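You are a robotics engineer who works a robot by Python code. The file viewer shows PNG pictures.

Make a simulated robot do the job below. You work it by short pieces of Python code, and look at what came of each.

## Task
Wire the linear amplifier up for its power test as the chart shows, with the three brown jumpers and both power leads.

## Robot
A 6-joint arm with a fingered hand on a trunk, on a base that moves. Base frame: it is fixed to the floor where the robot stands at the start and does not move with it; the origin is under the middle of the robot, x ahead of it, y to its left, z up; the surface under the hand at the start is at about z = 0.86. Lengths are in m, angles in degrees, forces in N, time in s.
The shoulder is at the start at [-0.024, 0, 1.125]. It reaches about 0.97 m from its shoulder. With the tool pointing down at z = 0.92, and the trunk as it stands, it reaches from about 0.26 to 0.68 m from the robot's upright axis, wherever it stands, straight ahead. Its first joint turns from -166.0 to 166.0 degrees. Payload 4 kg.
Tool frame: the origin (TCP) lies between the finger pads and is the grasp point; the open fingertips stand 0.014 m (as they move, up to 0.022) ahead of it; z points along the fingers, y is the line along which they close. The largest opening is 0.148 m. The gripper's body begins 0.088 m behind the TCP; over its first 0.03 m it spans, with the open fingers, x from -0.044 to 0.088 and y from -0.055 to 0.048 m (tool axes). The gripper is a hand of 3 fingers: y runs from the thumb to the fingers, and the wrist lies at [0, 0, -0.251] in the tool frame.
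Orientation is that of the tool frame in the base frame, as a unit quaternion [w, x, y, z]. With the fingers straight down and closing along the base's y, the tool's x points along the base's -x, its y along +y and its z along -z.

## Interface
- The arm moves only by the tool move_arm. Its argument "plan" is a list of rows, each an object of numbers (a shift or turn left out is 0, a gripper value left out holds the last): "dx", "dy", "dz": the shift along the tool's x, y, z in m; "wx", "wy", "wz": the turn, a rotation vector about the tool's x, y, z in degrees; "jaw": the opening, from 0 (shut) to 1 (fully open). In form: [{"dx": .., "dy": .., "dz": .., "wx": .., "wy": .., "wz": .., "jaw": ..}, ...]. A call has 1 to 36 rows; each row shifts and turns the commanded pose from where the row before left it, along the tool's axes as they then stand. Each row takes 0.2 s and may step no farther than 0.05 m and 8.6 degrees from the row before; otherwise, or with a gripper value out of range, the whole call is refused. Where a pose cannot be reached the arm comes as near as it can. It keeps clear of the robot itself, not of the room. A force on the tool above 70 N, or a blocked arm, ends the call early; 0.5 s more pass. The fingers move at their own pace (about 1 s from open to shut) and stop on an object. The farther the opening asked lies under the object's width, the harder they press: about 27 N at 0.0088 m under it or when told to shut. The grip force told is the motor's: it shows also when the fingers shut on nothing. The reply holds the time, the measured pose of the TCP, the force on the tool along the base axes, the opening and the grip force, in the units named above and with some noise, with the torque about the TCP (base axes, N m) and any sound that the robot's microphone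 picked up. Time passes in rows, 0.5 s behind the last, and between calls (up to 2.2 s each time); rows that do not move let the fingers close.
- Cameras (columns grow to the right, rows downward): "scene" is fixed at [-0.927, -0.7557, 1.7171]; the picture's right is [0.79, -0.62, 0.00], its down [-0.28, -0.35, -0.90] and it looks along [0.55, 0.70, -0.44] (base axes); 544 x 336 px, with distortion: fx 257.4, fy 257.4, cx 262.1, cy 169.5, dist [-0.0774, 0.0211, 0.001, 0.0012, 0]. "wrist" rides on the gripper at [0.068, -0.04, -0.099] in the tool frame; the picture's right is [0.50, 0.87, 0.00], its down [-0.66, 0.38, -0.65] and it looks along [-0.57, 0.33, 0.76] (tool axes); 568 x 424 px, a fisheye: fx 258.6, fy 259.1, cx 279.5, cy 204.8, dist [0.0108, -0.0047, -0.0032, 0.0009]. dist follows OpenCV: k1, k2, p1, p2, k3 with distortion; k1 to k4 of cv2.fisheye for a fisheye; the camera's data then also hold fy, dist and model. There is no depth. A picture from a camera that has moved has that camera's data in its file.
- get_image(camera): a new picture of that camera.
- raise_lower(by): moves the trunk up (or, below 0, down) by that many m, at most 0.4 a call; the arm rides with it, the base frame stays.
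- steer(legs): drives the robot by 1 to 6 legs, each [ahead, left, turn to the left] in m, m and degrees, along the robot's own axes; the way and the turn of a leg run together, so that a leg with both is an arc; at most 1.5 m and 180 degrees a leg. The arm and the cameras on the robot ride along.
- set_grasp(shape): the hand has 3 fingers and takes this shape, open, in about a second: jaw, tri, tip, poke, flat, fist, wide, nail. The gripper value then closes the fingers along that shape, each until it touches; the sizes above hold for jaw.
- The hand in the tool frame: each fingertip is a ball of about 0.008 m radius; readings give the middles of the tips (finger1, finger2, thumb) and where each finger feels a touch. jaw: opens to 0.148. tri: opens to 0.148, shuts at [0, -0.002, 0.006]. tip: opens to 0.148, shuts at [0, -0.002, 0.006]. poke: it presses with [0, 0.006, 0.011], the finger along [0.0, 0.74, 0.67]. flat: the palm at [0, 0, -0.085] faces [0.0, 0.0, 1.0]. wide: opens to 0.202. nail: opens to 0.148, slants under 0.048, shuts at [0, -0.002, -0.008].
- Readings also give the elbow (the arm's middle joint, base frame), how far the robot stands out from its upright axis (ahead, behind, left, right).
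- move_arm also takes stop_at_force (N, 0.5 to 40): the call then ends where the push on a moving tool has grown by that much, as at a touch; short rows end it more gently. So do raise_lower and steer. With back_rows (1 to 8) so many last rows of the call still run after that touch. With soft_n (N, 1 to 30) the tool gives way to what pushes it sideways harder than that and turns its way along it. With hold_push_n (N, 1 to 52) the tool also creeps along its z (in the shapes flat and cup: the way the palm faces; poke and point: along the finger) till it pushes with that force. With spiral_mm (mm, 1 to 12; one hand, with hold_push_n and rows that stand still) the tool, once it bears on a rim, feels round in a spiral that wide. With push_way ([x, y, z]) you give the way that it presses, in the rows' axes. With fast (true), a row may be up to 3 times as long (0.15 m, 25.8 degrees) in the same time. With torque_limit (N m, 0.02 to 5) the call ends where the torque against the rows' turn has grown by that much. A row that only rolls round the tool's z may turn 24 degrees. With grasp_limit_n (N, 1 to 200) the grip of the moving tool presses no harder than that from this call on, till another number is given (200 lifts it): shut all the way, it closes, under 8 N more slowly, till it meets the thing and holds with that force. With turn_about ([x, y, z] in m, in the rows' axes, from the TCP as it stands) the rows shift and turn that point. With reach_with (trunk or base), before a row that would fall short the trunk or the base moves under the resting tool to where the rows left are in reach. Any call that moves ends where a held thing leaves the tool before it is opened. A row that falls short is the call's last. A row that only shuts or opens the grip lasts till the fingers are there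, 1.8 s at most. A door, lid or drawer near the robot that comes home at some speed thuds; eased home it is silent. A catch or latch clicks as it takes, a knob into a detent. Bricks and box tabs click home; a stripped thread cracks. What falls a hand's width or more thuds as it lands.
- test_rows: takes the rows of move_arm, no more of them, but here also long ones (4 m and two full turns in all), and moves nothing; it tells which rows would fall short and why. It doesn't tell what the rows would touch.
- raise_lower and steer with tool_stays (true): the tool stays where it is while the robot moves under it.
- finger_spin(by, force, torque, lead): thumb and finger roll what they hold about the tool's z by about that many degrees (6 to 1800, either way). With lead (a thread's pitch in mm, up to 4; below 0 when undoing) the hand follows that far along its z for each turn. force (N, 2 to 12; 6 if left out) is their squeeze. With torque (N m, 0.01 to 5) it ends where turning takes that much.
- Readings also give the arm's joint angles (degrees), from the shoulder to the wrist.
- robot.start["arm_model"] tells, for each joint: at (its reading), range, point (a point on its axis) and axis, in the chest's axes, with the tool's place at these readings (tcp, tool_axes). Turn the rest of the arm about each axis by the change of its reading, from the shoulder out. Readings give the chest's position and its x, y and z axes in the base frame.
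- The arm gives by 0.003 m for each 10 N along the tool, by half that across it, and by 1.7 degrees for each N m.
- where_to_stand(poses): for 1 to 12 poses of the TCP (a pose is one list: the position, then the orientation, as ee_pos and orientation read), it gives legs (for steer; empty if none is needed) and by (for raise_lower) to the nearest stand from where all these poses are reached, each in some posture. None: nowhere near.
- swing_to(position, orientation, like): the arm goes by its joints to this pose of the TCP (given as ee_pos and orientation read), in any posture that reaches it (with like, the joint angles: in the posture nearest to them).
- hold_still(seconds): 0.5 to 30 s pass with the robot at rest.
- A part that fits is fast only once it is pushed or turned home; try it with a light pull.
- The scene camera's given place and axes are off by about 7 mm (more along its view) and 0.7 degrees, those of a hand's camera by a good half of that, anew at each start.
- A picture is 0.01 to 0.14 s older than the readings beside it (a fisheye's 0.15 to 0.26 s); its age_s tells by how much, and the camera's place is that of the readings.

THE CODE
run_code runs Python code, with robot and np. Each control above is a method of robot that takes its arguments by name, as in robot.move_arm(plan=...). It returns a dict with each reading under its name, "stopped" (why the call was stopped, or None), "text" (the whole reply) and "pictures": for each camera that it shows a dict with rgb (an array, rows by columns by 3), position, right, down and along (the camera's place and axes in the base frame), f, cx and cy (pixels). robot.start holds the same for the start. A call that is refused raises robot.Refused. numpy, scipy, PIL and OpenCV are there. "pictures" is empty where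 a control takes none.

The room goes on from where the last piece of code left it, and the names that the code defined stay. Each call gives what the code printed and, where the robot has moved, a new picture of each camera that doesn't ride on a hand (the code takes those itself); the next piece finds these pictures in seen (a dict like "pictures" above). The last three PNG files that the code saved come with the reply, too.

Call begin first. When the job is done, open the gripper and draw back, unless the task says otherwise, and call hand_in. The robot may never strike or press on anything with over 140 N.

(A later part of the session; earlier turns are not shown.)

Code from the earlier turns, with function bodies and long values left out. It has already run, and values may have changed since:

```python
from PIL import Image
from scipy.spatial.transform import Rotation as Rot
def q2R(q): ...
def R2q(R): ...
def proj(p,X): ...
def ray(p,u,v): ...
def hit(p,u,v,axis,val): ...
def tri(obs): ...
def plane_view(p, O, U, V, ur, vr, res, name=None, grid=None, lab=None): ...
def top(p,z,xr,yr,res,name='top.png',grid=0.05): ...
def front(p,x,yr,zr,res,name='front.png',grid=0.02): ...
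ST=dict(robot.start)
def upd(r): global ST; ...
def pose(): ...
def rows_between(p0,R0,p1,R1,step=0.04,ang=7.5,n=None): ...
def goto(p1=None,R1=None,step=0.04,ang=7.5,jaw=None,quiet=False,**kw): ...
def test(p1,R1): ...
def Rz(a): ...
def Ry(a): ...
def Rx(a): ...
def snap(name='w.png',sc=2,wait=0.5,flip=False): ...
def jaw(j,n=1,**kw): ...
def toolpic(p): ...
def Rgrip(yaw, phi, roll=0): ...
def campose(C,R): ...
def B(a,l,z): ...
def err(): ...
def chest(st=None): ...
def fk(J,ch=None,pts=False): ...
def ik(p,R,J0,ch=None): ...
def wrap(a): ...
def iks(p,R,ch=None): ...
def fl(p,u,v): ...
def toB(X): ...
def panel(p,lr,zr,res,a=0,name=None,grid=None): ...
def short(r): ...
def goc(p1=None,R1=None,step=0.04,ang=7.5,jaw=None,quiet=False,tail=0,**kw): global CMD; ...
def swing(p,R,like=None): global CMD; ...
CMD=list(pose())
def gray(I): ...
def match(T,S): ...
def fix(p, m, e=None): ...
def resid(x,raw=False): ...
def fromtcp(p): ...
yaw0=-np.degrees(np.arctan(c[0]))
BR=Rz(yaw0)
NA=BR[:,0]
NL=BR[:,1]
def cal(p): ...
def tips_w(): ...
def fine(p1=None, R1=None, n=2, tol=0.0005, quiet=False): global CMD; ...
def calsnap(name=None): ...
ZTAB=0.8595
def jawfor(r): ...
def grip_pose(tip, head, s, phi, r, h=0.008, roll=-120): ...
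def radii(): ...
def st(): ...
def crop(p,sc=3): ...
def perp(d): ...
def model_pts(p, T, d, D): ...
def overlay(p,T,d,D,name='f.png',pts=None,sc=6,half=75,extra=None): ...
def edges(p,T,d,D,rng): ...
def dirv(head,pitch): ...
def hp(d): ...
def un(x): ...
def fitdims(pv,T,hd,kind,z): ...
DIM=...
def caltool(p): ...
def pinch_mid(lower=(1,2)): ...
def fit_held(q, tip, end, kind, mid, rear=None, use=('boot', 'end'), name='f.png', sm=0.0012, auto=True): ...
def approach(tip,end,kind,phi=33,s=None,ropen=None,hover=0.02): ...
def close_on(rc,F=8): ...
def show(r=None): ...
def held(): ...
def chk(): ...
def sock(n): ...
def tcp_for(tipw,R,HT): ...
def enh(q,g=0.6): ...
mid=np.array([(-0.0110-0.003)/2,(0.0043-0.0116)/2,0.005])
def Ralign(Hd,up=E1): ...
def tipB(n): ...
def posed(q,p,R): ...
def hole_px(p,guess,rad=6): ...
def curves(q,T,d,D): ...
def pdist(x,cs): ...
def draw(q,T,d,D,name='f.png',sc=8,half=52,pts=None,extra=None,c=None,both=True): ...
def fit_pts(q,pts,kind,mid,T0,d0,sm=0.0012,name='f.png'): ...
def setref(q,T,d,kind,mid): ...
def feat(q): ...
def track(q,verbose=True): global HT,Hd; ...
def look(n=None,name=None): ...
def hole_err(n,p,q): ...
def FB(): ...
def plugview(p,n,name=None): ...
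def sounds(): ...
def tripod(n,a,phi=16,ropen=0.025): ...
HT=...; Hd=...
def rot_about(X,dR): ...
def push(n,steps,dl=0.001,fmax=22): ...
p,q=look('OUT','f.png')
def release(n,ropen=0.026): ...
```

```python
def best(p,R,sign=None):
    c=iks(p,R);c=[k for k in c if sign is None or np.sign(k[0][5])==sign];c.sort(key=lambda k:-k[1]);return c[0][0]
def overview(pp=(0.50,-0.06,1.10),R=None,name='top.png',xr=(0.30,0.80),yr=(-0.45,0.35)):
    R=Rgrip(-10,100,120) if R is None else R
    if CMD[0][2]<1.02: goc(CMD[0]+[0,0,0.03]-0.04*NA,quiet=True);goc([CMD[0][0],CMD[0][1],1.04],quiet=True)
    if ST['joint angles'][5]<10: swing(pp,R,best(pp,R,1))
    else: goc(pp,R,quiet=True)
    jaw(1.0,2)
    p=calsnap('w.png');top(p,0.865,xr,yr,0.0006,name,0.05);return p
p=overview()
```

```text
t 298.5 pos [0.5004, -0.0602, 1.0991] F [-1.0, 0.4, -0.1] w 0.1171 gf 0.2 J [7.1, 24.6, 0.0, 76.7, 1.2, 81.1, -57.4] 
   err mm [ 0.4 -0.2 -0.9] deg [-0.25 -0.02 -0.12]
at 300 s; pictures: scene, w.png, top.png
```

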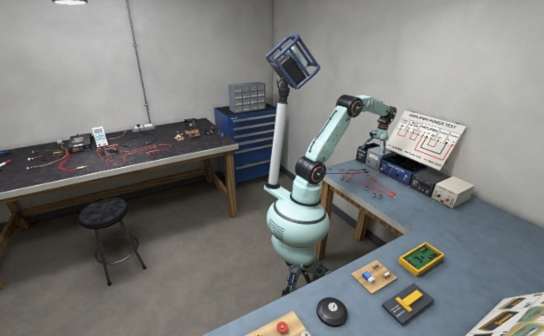

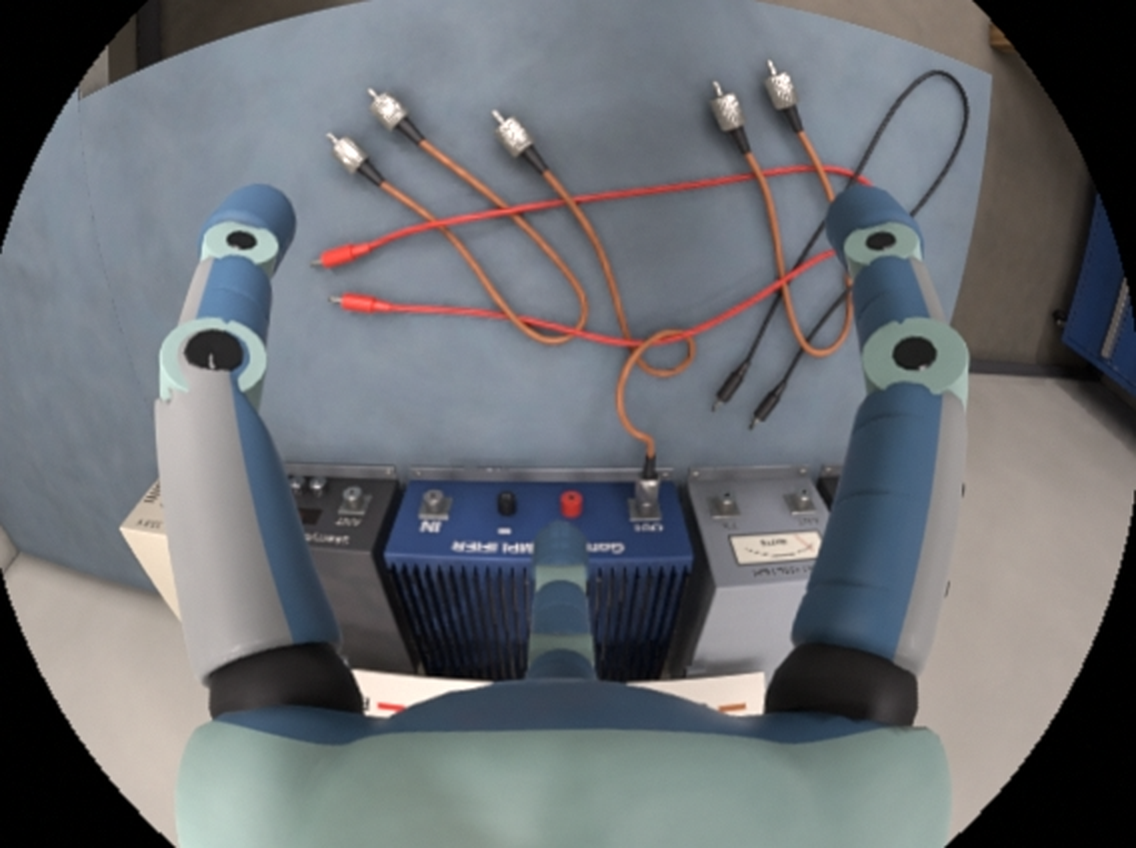

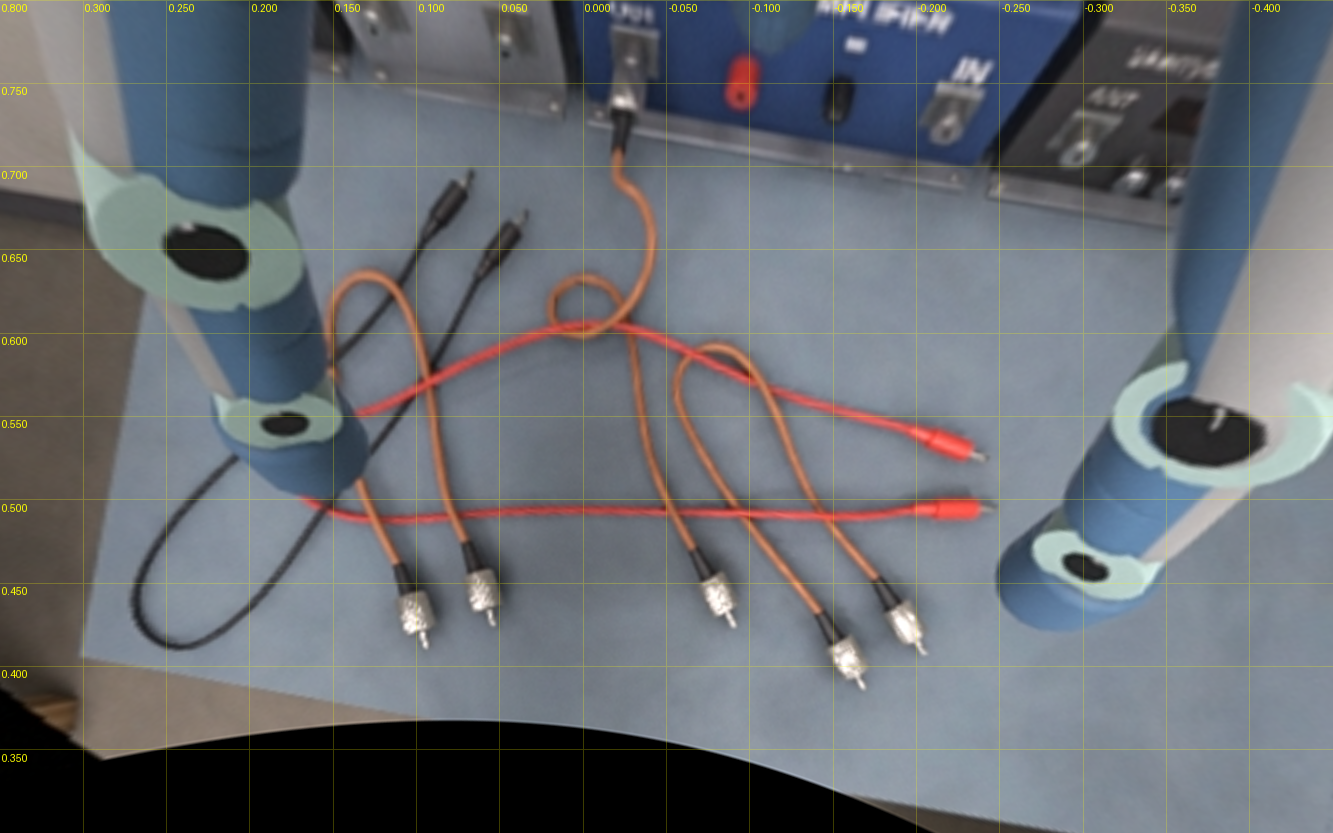

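```python
def hover(tip,head,kind='coax',phi=58,h=0.085,side=0.012,name='f.png'):
    d=Rz(head)[:,0];l=Rz(head)[:,1];X=np.array([tip[0],tip[1],ZTAB+h])-0.03*d-side*l
    goc(X,Rgrip(head,phi,-120),jaw=0.9,quiet=True);show()
    p=calsnap('w.png');c=np.array(tip[:2])-0.03*d[:2];c=np.round(c,2)
    top(p,ZTAB+DIM[kind]['rb'],(c[0]-0.07,c[0]+0.07),(c[1]-0.08,c[1]+0.08),0.00018,name,0.01);return p
p=hover([0.424,-0.091],208)
```

```text
t 303.2 pos [0.4443, -0.0671, 0.9456] F [-0.1, -0.5, -1.0] w 0.1319 gf 0.0 J [0.5, 39.3, 0.0, 83.7, -14.8, 78.7, -141.9]
at 304 s; pictures: scene, w.png, f.png
```

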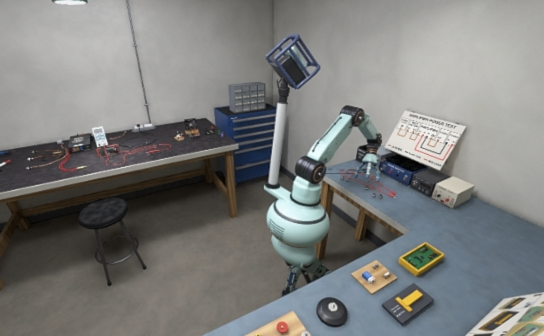

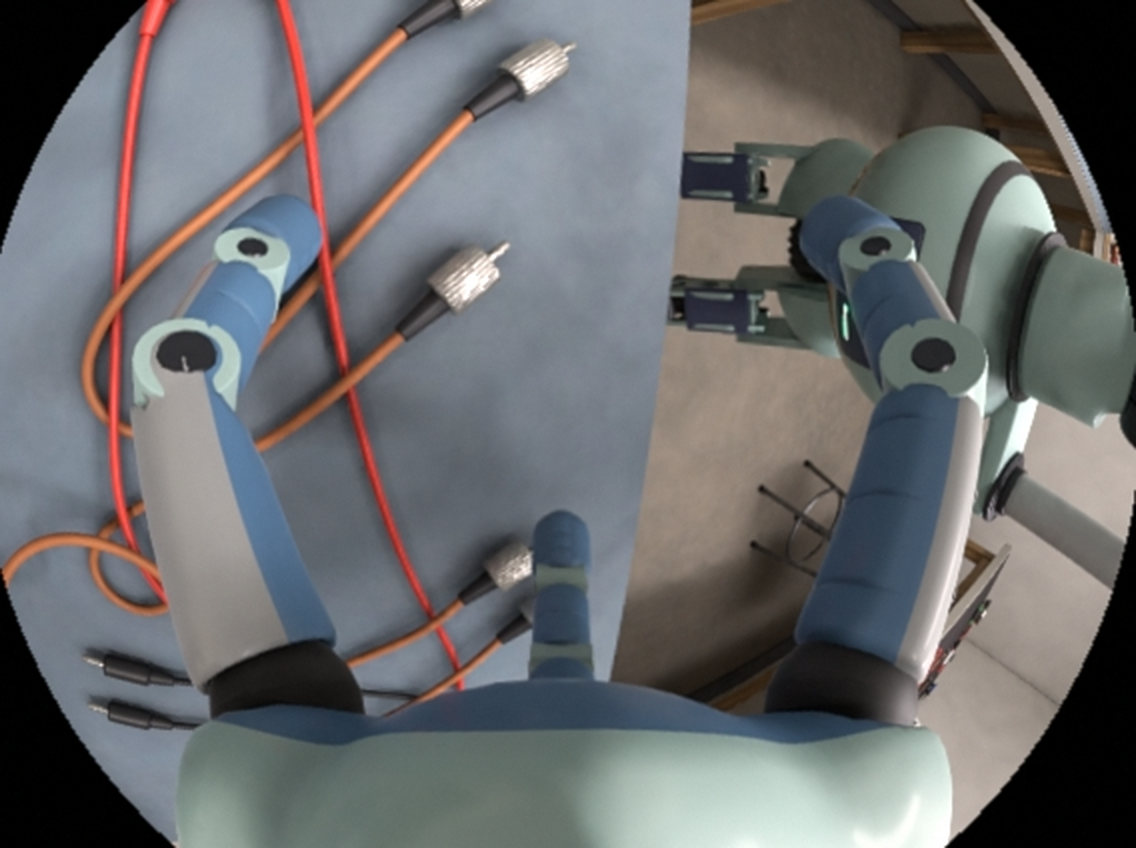

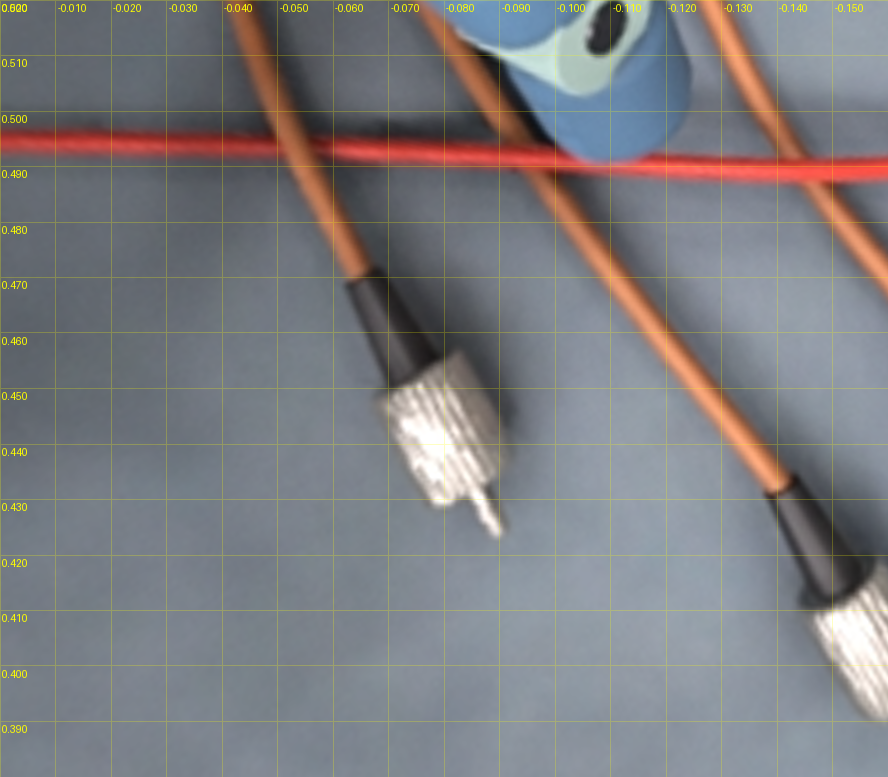

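```python
def settle(k=0.5):
    global CMD
    upd(robot.hold_still(seconds=0.5));p,R=pose()
    CMD=[CMD[0]+k*(p-CMD[0]),Rot.from_rotvec(k*Rot.from_matrix(R@CMD[1].T).as_rotvec()).as_matrix()@CMD[1]]
def approach(tip,end,kind,phi=36,s=None,ropen=None,hov=0.025):
    head=np.degrees(np.arctan2(tip[1]-end[1],tip[0]-end[0]))
    s=s or {'coax':0.0265,'ban':0.028}[kind];rc={'coax':0.0185,'ban':0.015}[kind];ropen=ropen or rc+0.0055
    pg,Rg=grip_pose(tip,head,s,phi,rc,h=0.0095)
    goc(pg+[0,0,hov+0.03],Rg,jaw=jawfor(ropen),quiet=True,grasp_limit_n=12,tail=2);settle(0.7)
    goc(pg+[0,0,hov],Rg,quiet=True,step=0.01);settle(0.5)
    goc(pg+[0,0,0.010],Rg,quiet=True,step=0.005);settle(0.35)
    goc(pg+[0,0,-0.004],step=0.001,stop_at_force=2.0,quiet=True)
    print('head',round(head,1),'off mm',((pose()[0]-pg)*1000).round(1),'tips z',tips_w()[:,2]);st()
    return pg,Rg,rc,head
def close_on(rc,F=12):
    jaw(jawfor(rc+0.0025),2);st()
    goc(CMD[0]+[0,0,-0.006],step=0.001,stop_at_force=3.0,quiet=True)
    goc(CMD[0]+[0,0,-0.0006],quiet=True);st()
    jaw(0.0,4,grasp_limit_n=F);st();print(tips_w())
pg,Rg,rc,head=approach([0.4233,-0.090],[0.4703,-0.0655],'coax',phi=40)
ims=[crop(snap(None))]
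close_on(rc)
ims.append(crop(snap(None)));st()
goc(CMD[0]+[0,0,0.012],step=0.004,quiet=True);st()
ims.append(crop(snap(None)))
Image.fromarray(np.hstack(ims)).save('f.png')
```

```text
t 311.6 pos [0.4447, -0.077, 0.8818] F [0.0, 0.4, 0.1] w 0.0324 gf 0.0 J [-1.1, 58.0, 0.0, 66.3, -20.2, 94.8, -139.2] stopped in row 11: the force on the tool changed by as much as was ask
   err mm [0. 0. 0.] deg [0. 0. 0.]
head -152.5 off mm [-0.9  1.4  1.9] tips z [0.8966 0.8696 0.8692]
w 0.0324 gf 0.0 r,z [24.3 23.1 23.9] [6.1 5.4 5.8] F [0.0, 0.4, 0.1] touch [None, None, [-0.0044, -0.0265, 0.015]] pos [0.4447, -0.077, 0.8818] stopped in row 11: the force on the tool changed by as much as was asked; the commanded pose now lies on the row's line, as far along as the tool got 
w 0.0233 gf 1.7 r,z [13.6 16.3 17.6] [3.7 3.8 5. ] F [0.07, 0.24, 0.72] touch [None, [-0.0102, 0.0033, 0.0052], [-0.0038, -0.0121, 0.0062]] pos [0.4446, -0.0769, 0.8823]  
t 314.8 pos [0.4456, -0.0769, 0.8796] F [0.1, -0.1, 0.9] w 0.022 gf 0.3 J [-1.1, 58.4, 0.0, 65.8, -20.1, 94.8, -139.4] stopped in row 5: the force on the tool changed by as much as was aske
   err mm [0. 0. 0.] deg [0. 0. 0.]
w 0.022 gf 0.3 r,z [17.  18.6 18.6] [5.  4.8 4.7] F [-0.7, -0.3, 0.9] touch [None, [-0.0124, 0.0044, 0.0048], [-0.0043, -0.0176, 0.0105]] pos [0.4456, -0.0768, 0.8796]  
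w 0.0207 gf 10.1 r,z [11.1 15.8 16.9] [3.8 3.5 4.8] F [0.06, -0.03, 0.32] touch [[0.0065, 0.0035, 0.01], [-0.0101, 0.0044, 0.0042], [-0.0025, -0.0118, 0.0052]] pos [0.4456, -0.0768, 0.8792]  
[[ 0.4366 -0.0813  0.8852]
 [ 0.4405 -0.0632  0.8719]
 [ 0.4537 -0.0892  0.8698]]
w 0.0206 gf 11.5 r,z [11.1 15.8 16.9] [3.8 3.5 4.8] F [0.24, -0.13, -0.29] touch [[0.0057, 0.0044, 0.0105], [-0.0096, 0.0045, 0.004], [-0.0014, -0.0122, 0.0054]] pos [0.4456, -0.0768, 0.8792]  
w 0.02 gf 11.4 r,z [11.1 15.8 16.9] [3.8 3.5 4.8] F [0.3, -0.1, -0.3] touch [[0.0065, 0.0041, 0.0109], [-0.0096, 0.0035, 0.0038], [-0.0017, -0.0123, 0.0054]] pos [0.4451, -0.0763, 0.892]
at 319 s; pictures: scene, f.png
```

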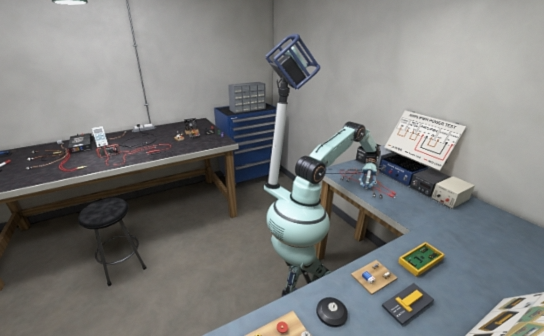

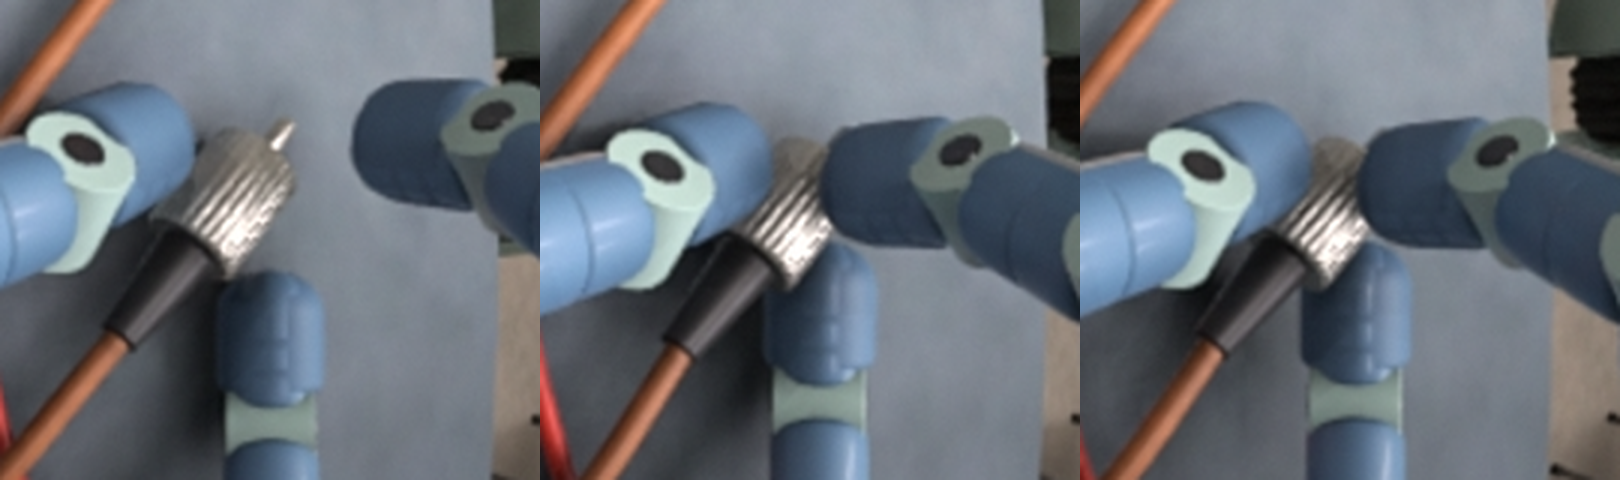

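```python
def carry_back(via,n,phi0,head0,z=0.95):
    # from a plug pointing at the robot, clockwise, to facing the panels
    p0=CMD[0].copy();via=np.array(via,float)
    def at(t): return np.r_[p0[:2]+(via-p0[:2])*t,z]
    goc(np.r_[p0[:2],0.93],Rgrip(head0,max(45,phi0),-120),step=0.015,ang=4,quiet=True);chk()
    hr=np.degrees(np.arctan2(via[1],via[0]+0.024))
    for t,h,ph in[(0.15,150,60),(0.4,90,65),(0.7,45,68),(1,hr,68)]:
        if h<head0%360: goc(at(t),Rgrip(h,ph,-120),step=0.015,ang=6,quiet=True);chk()
def present(n,phi=33,a=-0.075,z=0.95):
    R=Rgrip(yaw0,phi,-120);X=sock(n)+a*NA;X[2]=z
    if ST['joint angles'][5]>0: swing(X,R,best(X,R,-1))
    else: goc(X,R,step=0.015,ang=5,quiet=True)
    chk()
carry_back([0.56,0.02],'WTX',40,207.5)
p=snap('w0.png');st()
present('WTX',36,a=-0.09,z=0.94)
p=snap('w.png');st();q=caltool(p)
mid=pinch_mid();HT=mid+0.026*np.array([0.55,0.32,0.77]);Hd=np.array([0.55,0.32,0.77]);Hd/=np.linalg.norm(Hd)
draw(enh(q),HT,Hd,DIM['coax'],'f.png',c=(265,185))
```

```text
w 0.0199 gf 12.4 r,z [ 9.  15.4 16.9] [2.6 4.6 4.8] F [-0.09, 0.16, -0.11] touch [[0.0048, 0.0037, 0.0106], [-0.0106, 0.002, 0.0039], [-0.0017, -0.0118, 0.0051]] pos [0.5599, 0.02, 0.9505]  
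Traceback (most recent call last):
  File "code59", line 17, in <module>
    present('WTX',36,a=-0.09,z=0.94)
    ~~~~~~~^^^^^^^^^^^^^^^^^^^^^^^^^
  File "code59", line 12, in present
    if ST['joint angles'][5]>0: swing(X,R,best(X,R,-1))
                                ~~~~~^^^^^^^^^^^^^^^^^^
  File "code14", line 20, in swing
    r=upd(robot.swing_to(position=[float(v) for v in p],orientation=R2q(R),**kw)); CMD=[np.array(p,float),R]; show(); err(); return r
          ~~~~~~~~~~~~~~^^^^^^^^^^^^^^^^^^^^^^^^^^^^^^^^^^^^^^^^^^^^^^^^^^^^^^^^
Refused: it found no way there; nothing moved
at 329 s; pictures: scene, w0.png
```

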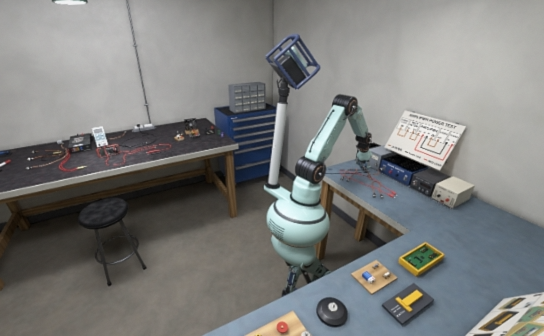

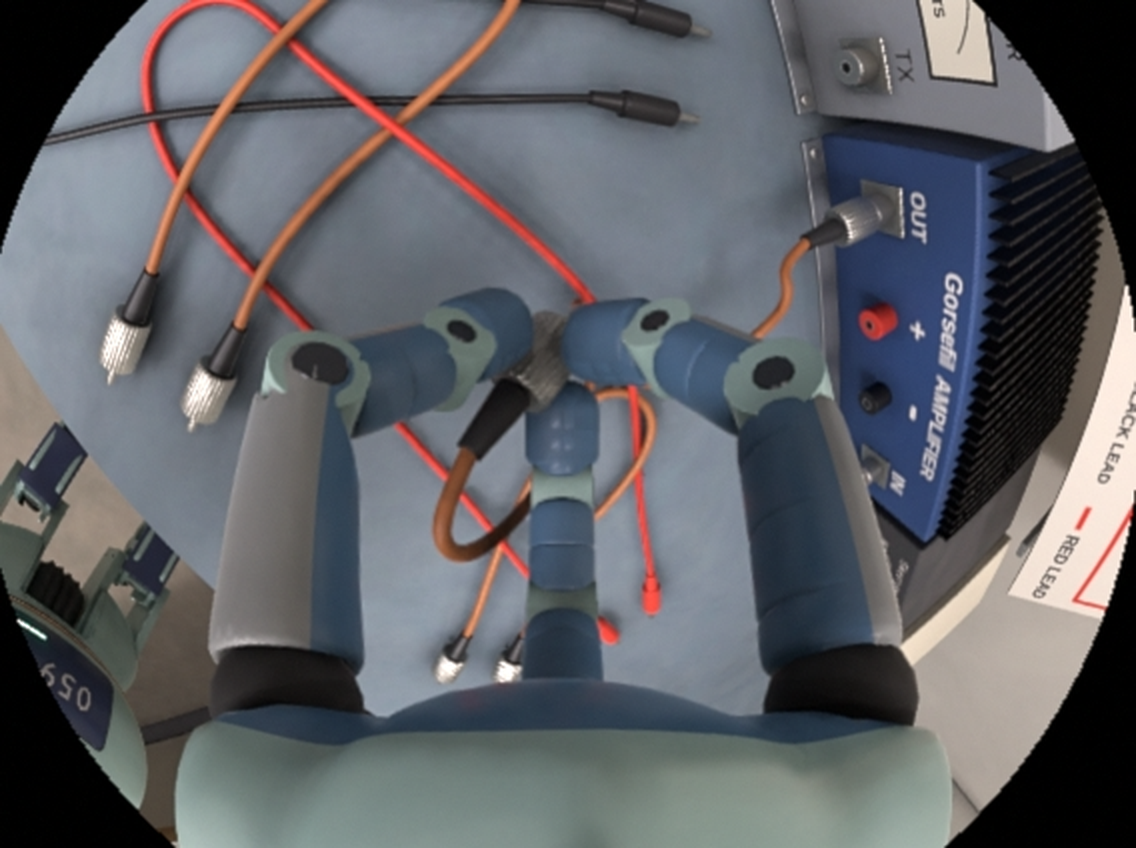

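```python
show()
R=Rgrip(yaw0,36,-120);X=sock('WTX')-0.09*NA;X[2]=0.94;print(X,iks(X,R))
def jpath(J1,n=10):
    J0=np.array(ST['joint angles']);return np.array([fk(J0+(J1-J0)*t)[0] for t in np.linspace(0,1,n)])
print(jpath(best(X,R,-1)))
R2=Rgrip(2,36,-120);X2=np.array([0.61,0.022,0.95]);print(iks(X2,R2));print(jpath(best(X2,R2,-1)))
```

```text
t 329.5 pos [0.5599, 0.02, 0.9505] F [-0.09, 0.16, -0.11] w 0.0199 gf 12.4 J [-2.0, 25.4, 0.0, 105.9, -0.1, 19.1, 59.6] 
[0.645  0.0527 0.94  ] [(array([-11.,  35.,   0., 109.,  37., -30.,  38.]), 38.0), (array([ -11.,   35.,    0.,  109., -143.,   30., -142.]), 21.0)]
[[0.5601 0.0217 0.951 ]
 [0.5752 0.0373 0.9477]
 [0.5894 0.0501 0.9457]
 [0.6027 0.0598 0.9445]
 [0.6146 0.0665 0.9441]
 [0.625  0.0702 0.9441]
 [0.6337 0.071  0.9444]
 [0.6404 0.0691 0.9448]
 [0.645  0.0646 0.9453]
 [0.6471 0.058  0.9459]]
[(array([ -2.,  30.,   0., 119.,   0., -30.,  60.]), 28.0), (array([  -2.,   30.,    0.,  119., -180.,   30., -120.]), -16.0)]
[[0.5601 0.0217 0.951 ]
 [0.5684 0.022  0.9464]
 [0.576  0.0223 0.9429]
 [0.5829 0.0226 0.9405]
 [0.589  0.0229 0.9391]
 [0.5943 0.0231 0.9388]
 [0.5987 0.0232 0.9395]
 [0.6022 0.0233 0.9412]
 [0.6048 0.0234 0.9439]
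 [0.6064 0.0234 0.9475]]
at 329 s; pictures: none, as the robot has not moved
```

```python
def through(phi=36):
    # pitch through the wrist singularity in the arm's own plane
    p=CMD[0];hr=np.degrees(np.arctan2(p[1],p[0]+0.024));R2=Rgrip(hr,phi,-120);X2=p+0.05*Rz(hr)[:,0]
    try: swing(X2,R2,best(X2,R2,-1))
    except robot.Refused as e:
        print('refused',e);goc(X2,R2,step=0.01,ang=4)
through(36);chk()
present('WTX',36,a=-0.075,z=0.935)
p=snap('w.png');st();q=caltool(p)
mid=pinch_mid();Hd=np.array([0.55,0.32,0.77]);Hd/=np.linalg.norm(Hd);HT=mid+0.026*Hd
draw(enh(q),HT,Hd,DIM['coax'],'f.png',c=(265,185))
```

```text
t 331.1 pos [0.609, 0.0217, 0.9509] F [-1.3, -0.4, -0.7] w 0.0199 gf 5.2 J [-1.9, 30.0, 0.0, 118.8, 0.1, -30.6, 59.7] 
   err mm [-1.  -0.   0.9] deg [ 0.03 -0.32 -0.13]
w 0.0209 gf 5.7 r,z [ 9.7 16.7 16.9] [2.7 3.8 4.8] F [0.12, -0.03, 0.0] touch [None, [-0.0111, 0.0039, 0.0045], [-0.0036, -0.0121, 0.005]] pos [0.6593, 0.0508, 0.934]
at 333 s; pictures: scene, w.png, f.png
```

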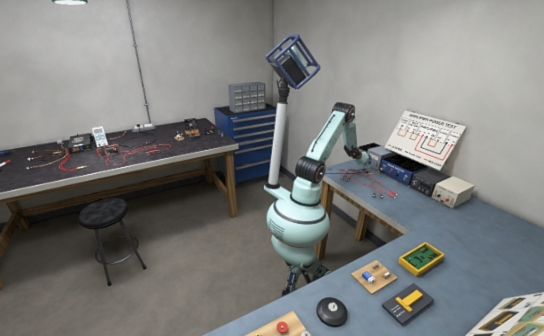

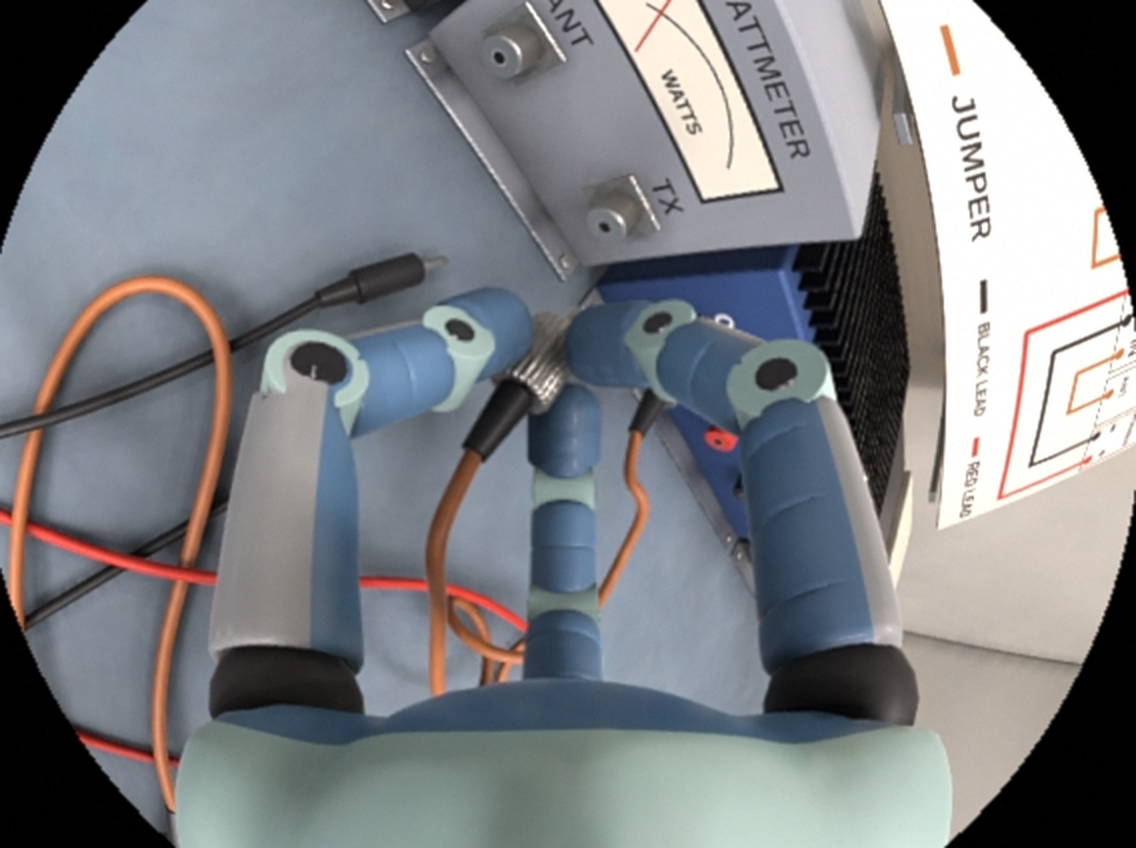

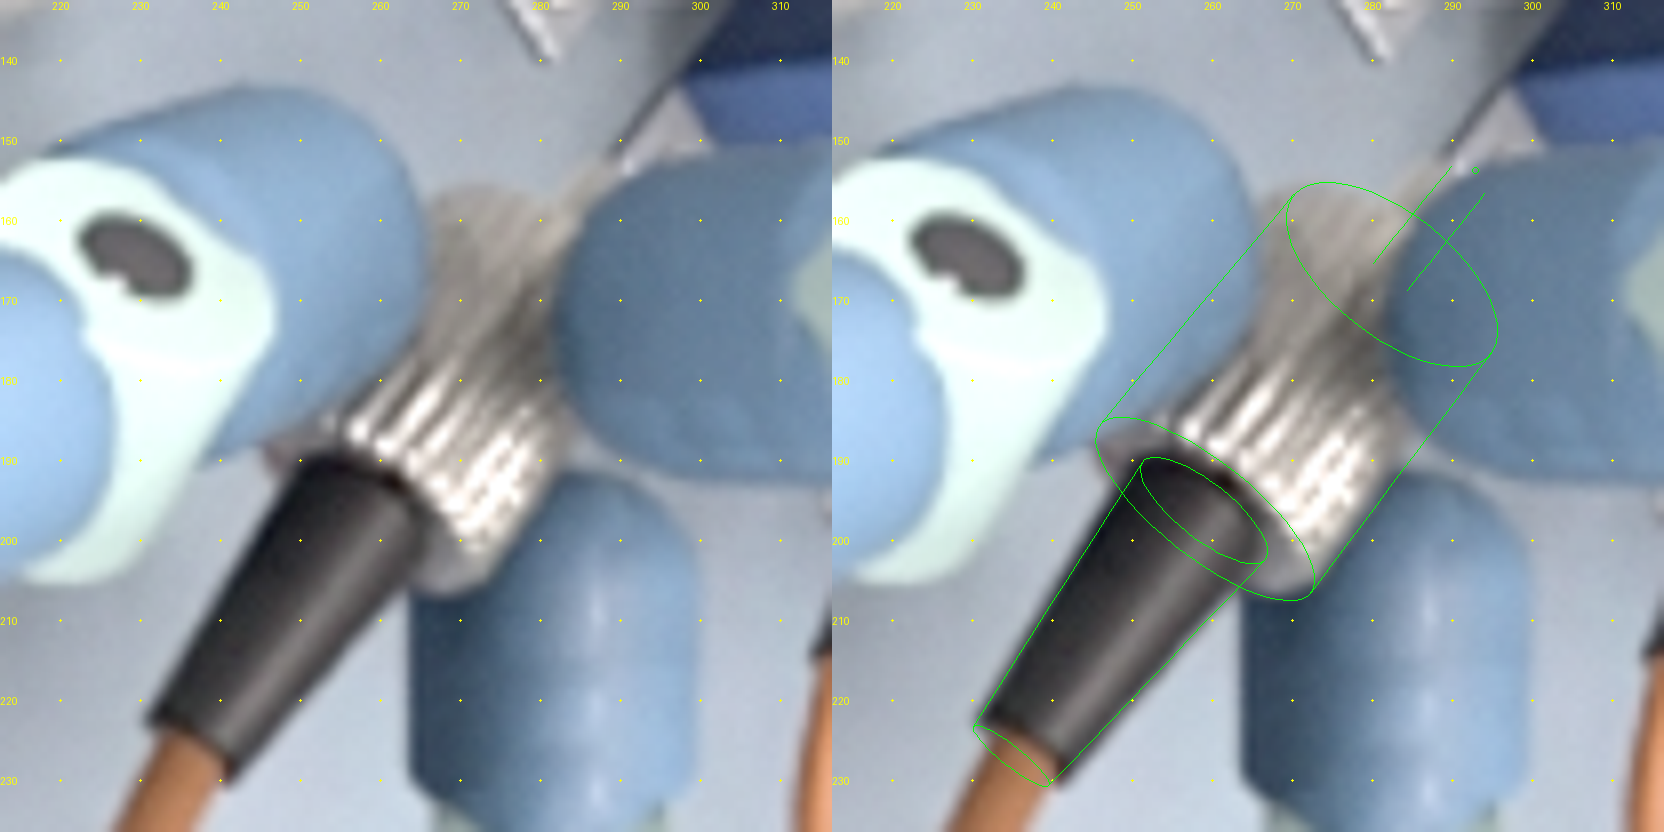

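```python
HT,Hd=fit_pts(q,dict(endc=[(235.8,226.7)],boot=[(248,195.5),(232.5,219),(263.5,205.5),(244,227)],rear=[(245,188.5),(257,187.3),(271.5,201),(268,206.8)],front=[(273,155.5),(279,157.5)],bar=[(276,201),(283,190)],pin=[(283,157),(287.5,152.5)]),'coax',mid,HT,Hd,name='f0.png')
setref(q,HT,Hd,'coax',mid)
def servo(n,minphi=12):
    Ra=Ralign(Hd)
    goc(tcp_for(sock(n)-0.02*NA,Ra,HT),Ra,step=0.01,ang=4,quiet=True);settle(0.5)
    p,q=look(n);e,dS=hole_err(n,p,q)
    Ra=Ralign(Hd)
    goc(tcp_for(sock(n)+dS-0.010*NA,Ra,HT),Ra,step=0.005,quiet=True)
    p,q=look(n,'f1.png');e,dS=hole_err(n,p,q)
    return e
def enter(n,e,F=3.0,depth=0.007):
    goc(CMD[0]+e-0.004*NA,quiet=True,step=0.003)
    r=goc(CMD[0]+(0.004+depth)*NA,step=0.001,stop_at_force=F,quiet=True)
    p,q=look(n,'f.png');print('tip',tipB(n).round(1),'F',FB(),sounds());st()
e=servo('WTX')
```

```text
tip [ 5.8  3.3 26.3] d [0.532 0.294 0.794] rel pitch 37.4 side -0.7 pinch s=26.3 off [ 0.8  0.3 -0.7] res [-0.1  0.8 -0.6  1.4 -0.5 -0.2  0.2 -0.1  0.3  0.2  0.7  1.4 -0.6  0.2  1.4  0.5  0.7  0.3 -0.6]
  track tip [ 5.7  3.2 26.5] pitch 37.0 side -0.8 ncc [0.98, 0.98] dP [ 0. -0.  0.] gf 5.1
  hole px [306.8 132.1] pred [306.9 132.1] hole-sock [-0.   0.  -0.1] hole-tip [19.5  0.   0.5]
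  track tip [ 5.9  3.4 26.3] pitch 37.7 side -0.7 ncc [0.98, 0.98] dP [0. 0. 0.] gf 5.6
  hole px [298.8 142.8] pred [298.6 142. ] hole-sock [ 0.  -0.6 -0.2] hole-tip [10.  -0.5 -0.4]
at 337 s; pictures: scene, f0.png, f1.png
```

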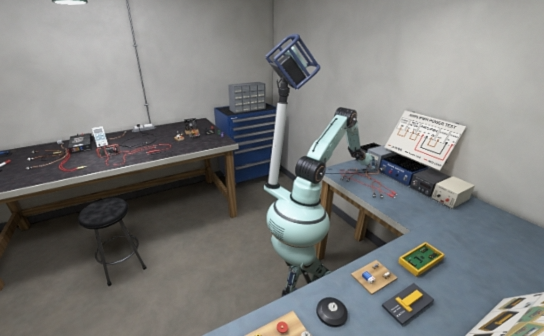

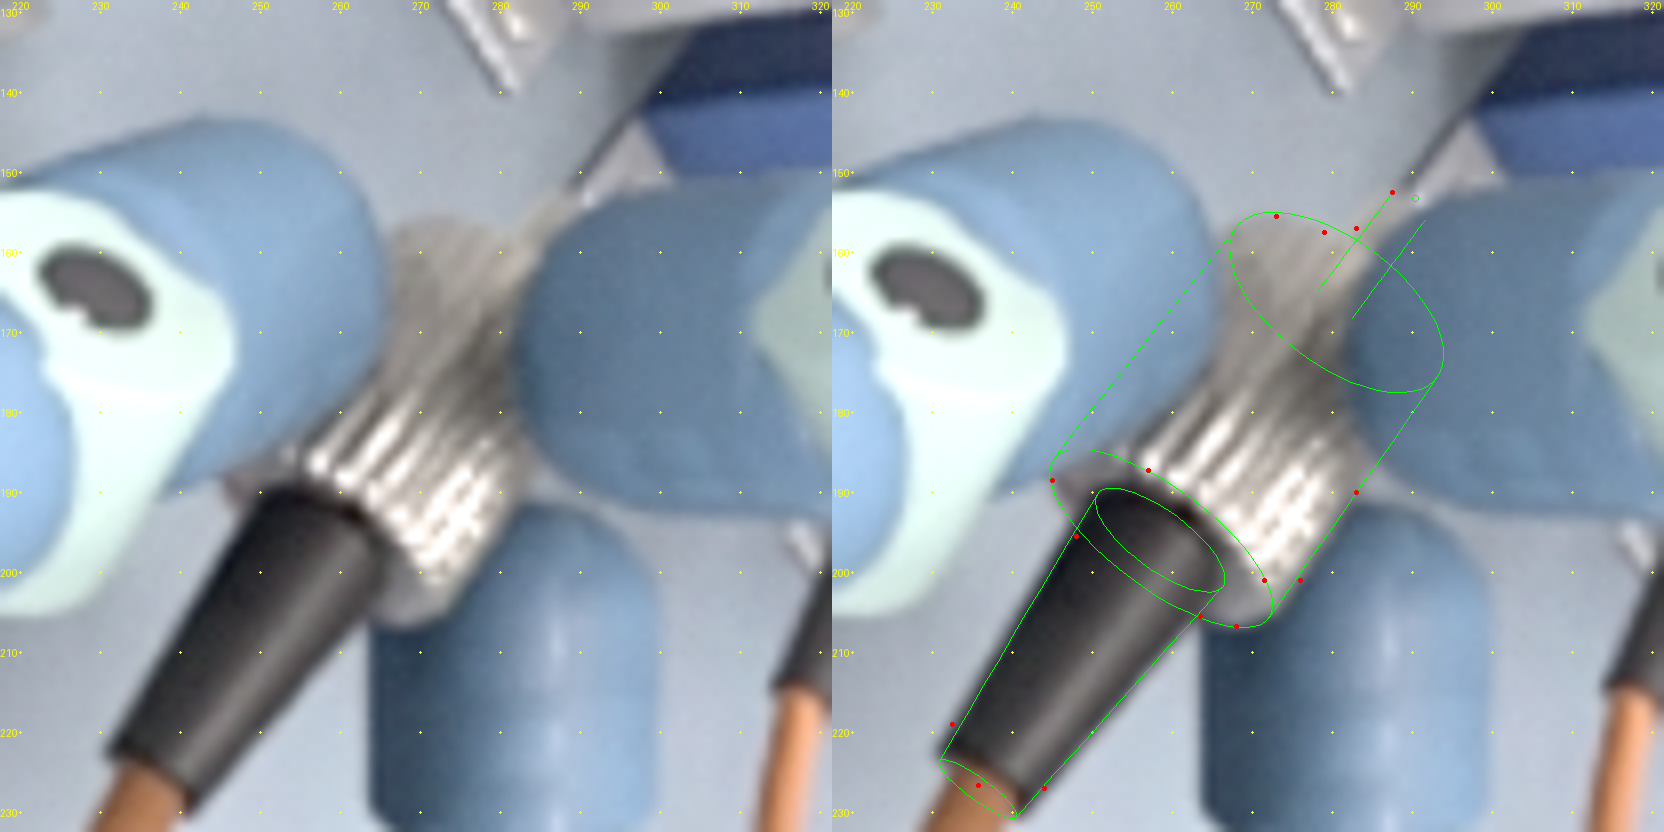

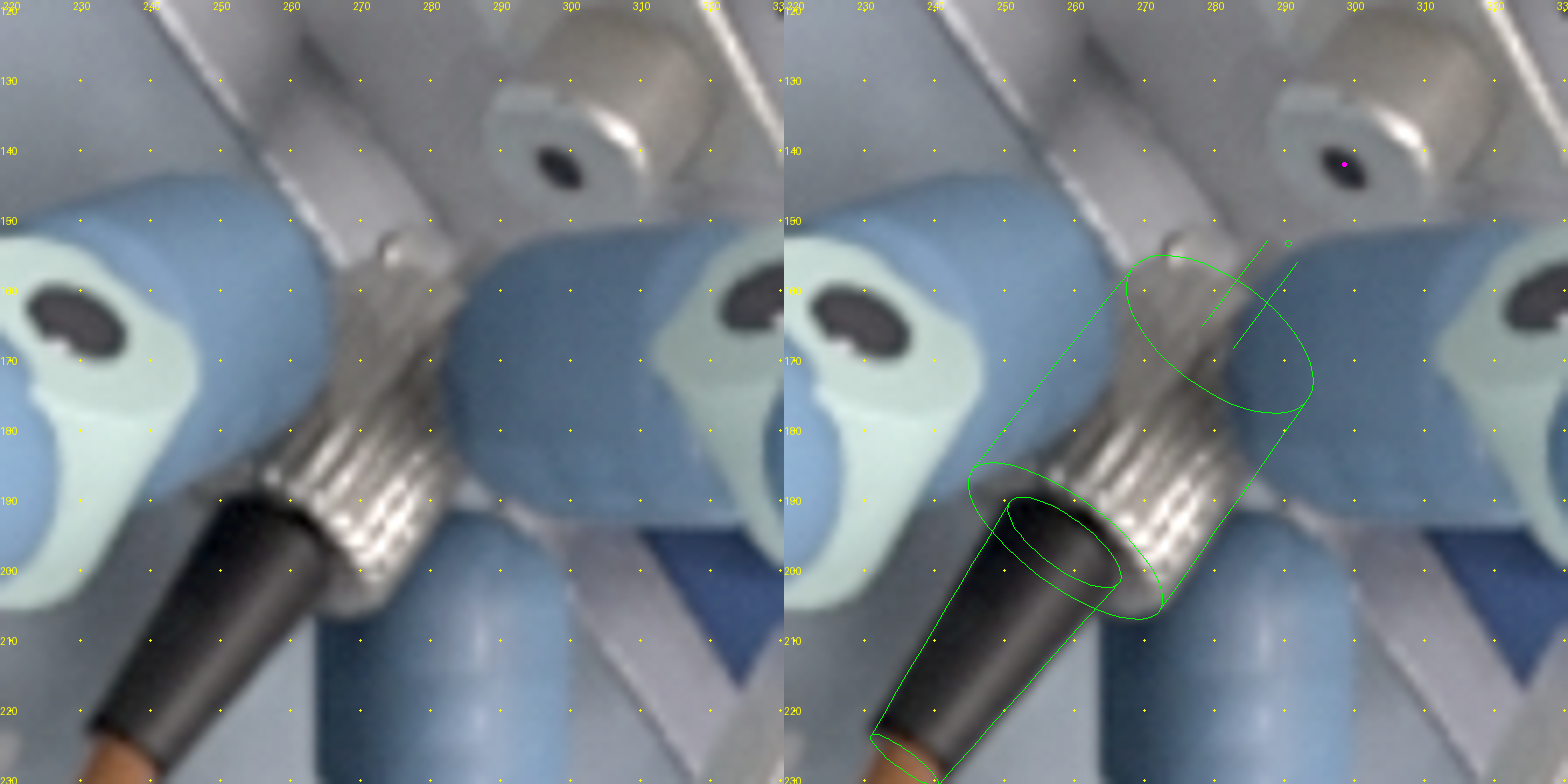

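```python
enter('WTX',e)
push('WTX',6,dl=0.0015,fmax=5.5)
p,q=look('WTX','f.png');print(tipB('WTX'))
```

```text
t 340.0 pos [0.7115, 0.041, 0.913] F [-0.8, -0.2, 1.1] w 0.0205 gf 8.8 J [-8.4, 44.3, 0.0, 93.5, 45.2, -23.3, 27.5] stopped in row 11: the force on the tool changed by as much as was ask
   err mm [0. 0. 0.] deg [0. 0. 0.]
  track tip [ 6.8  3.3 25.4] pitch 40.0 side -2.3 ncc [0.98, 0.96] dP [-0.2  0.2 -0.2] gf 10.5
tip [2.3 0.5 1.8] F [-1.  -0.4  1.4] []
w 0.0206 gf 10.5 r,z [ 8.6 15.9 15.8] [2.1 5.3 4.8] F [-1.09, -0.2, 1.45] touch [[0.0048, 0.0033, 0.0097], [-0.0105, 0.0046, 0.0056], [-0.0028, -0.0126, 0.0053]] pos [0.7115, 0.0411, 0.9129]  
cmd 3.8 tip [ 2.4 -1.3  2.4] F [-3.   0.1  1.6] gf 11.6 []
cmd 5.3 tip [4.9 0.  1.5] F [-3.5 -0.2  0.2] gf 11.8 []
cmd 6.8 tip [ 5.7 -0.5  2.9] F [-2.9 -0.2  1.6] gf 12.2 []
cmd 8.3 tip [ 8.4 -0.9  1.7] F [-0.9  0.4  1.4] gf 0.1 []
Traceback (most recent call last):
  File "code63", line 4, in <module>
    p,q=look('WTX','f.png');print(tipB('WTX'))
        ~~~~^^^^^^^^^^^^^^^
  File "code44", line 24, in look
    p=snap(None);q=caltool(p);track(q)
                              ~~~~~^^^
  File "code44", line 21, in track
    s=least_squares(f,np.r_[P0,Hd[0]/Hd[2],Hd[1]/Hd[2]],x_scale=[1e-3]*3+[0.02]*2);HT,Hd=unp(s.x)
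  File "code44", line 20, in f
    T,d=unp(x);return np.r_[np.concatenate([(proj(q,T-s_*d)-uv)/(0.4 if s_>s2+0.005 else 0.7) for s_,uv,c in ob]),(x[:3]-P0)/0.0006]
                            ~~~~~~~~~~~~~~^^^^^^^^^^^^^^^^^^^^^^^^^^^^^^^^^^^^^^^^^^^^^^^^^^^^^^^^^^^^^^^^^^^^^^^
ValueError: need at least one array to concatenate
at 345 s; pictures: scene, f.png
```

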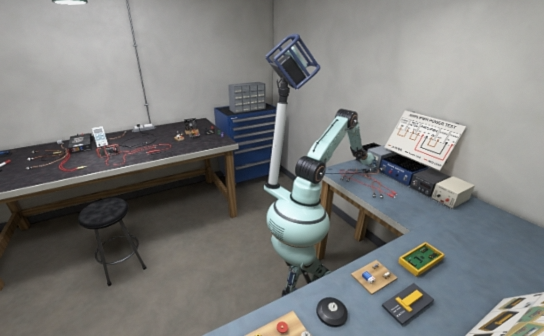

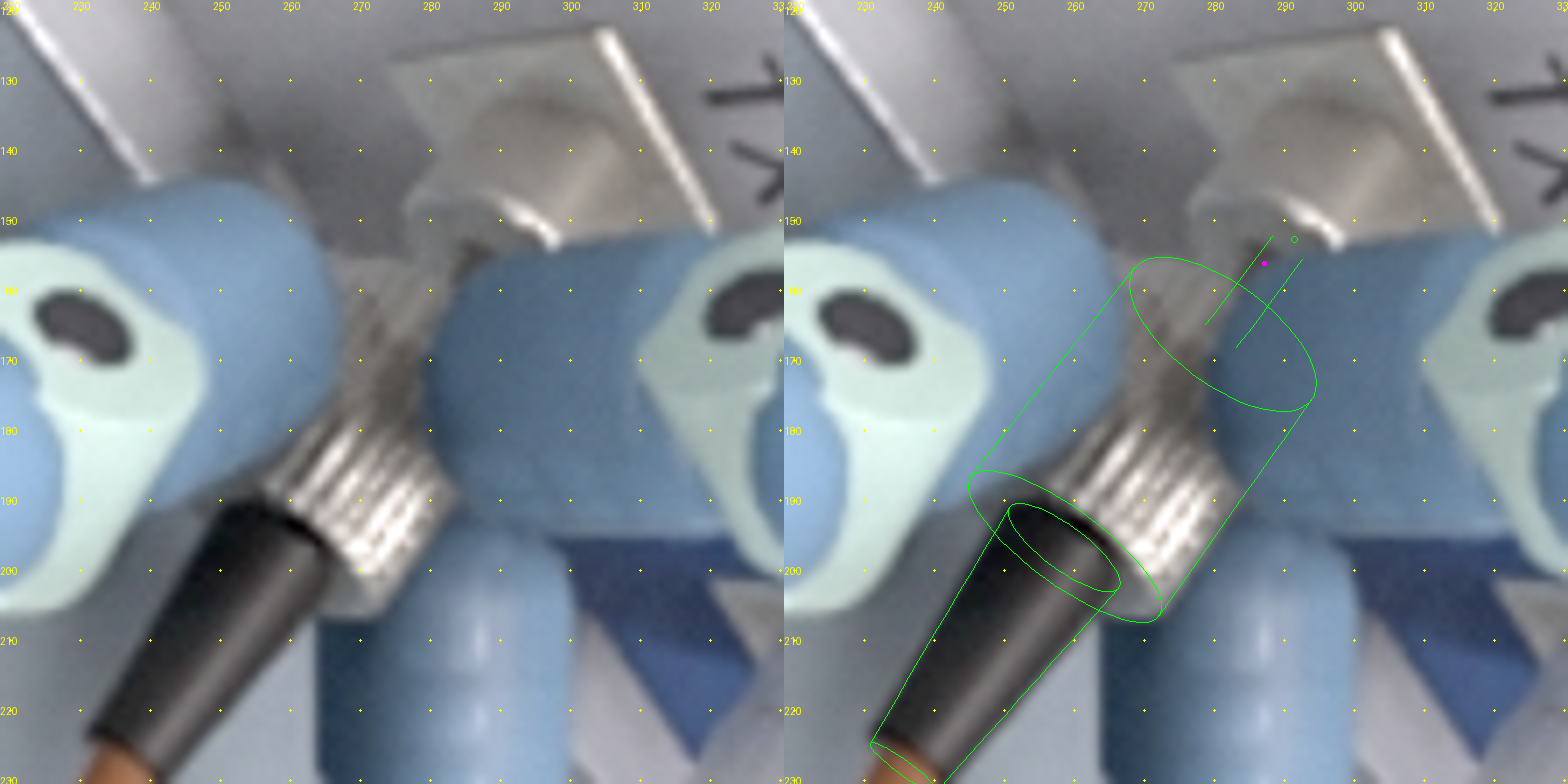

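```python
st();print(sounds());p=snap('w.png')
```

```text
w 0.0071 gf 6.0 r,z [ 5.2  6.6 13.1] [5.1 4.7 3.5] F [-1.22, -0.96, 1.44] touch None pos [0.7172, 0.039, 0.9127]  
[]
at 346 s; pictures: scene, w.png
```

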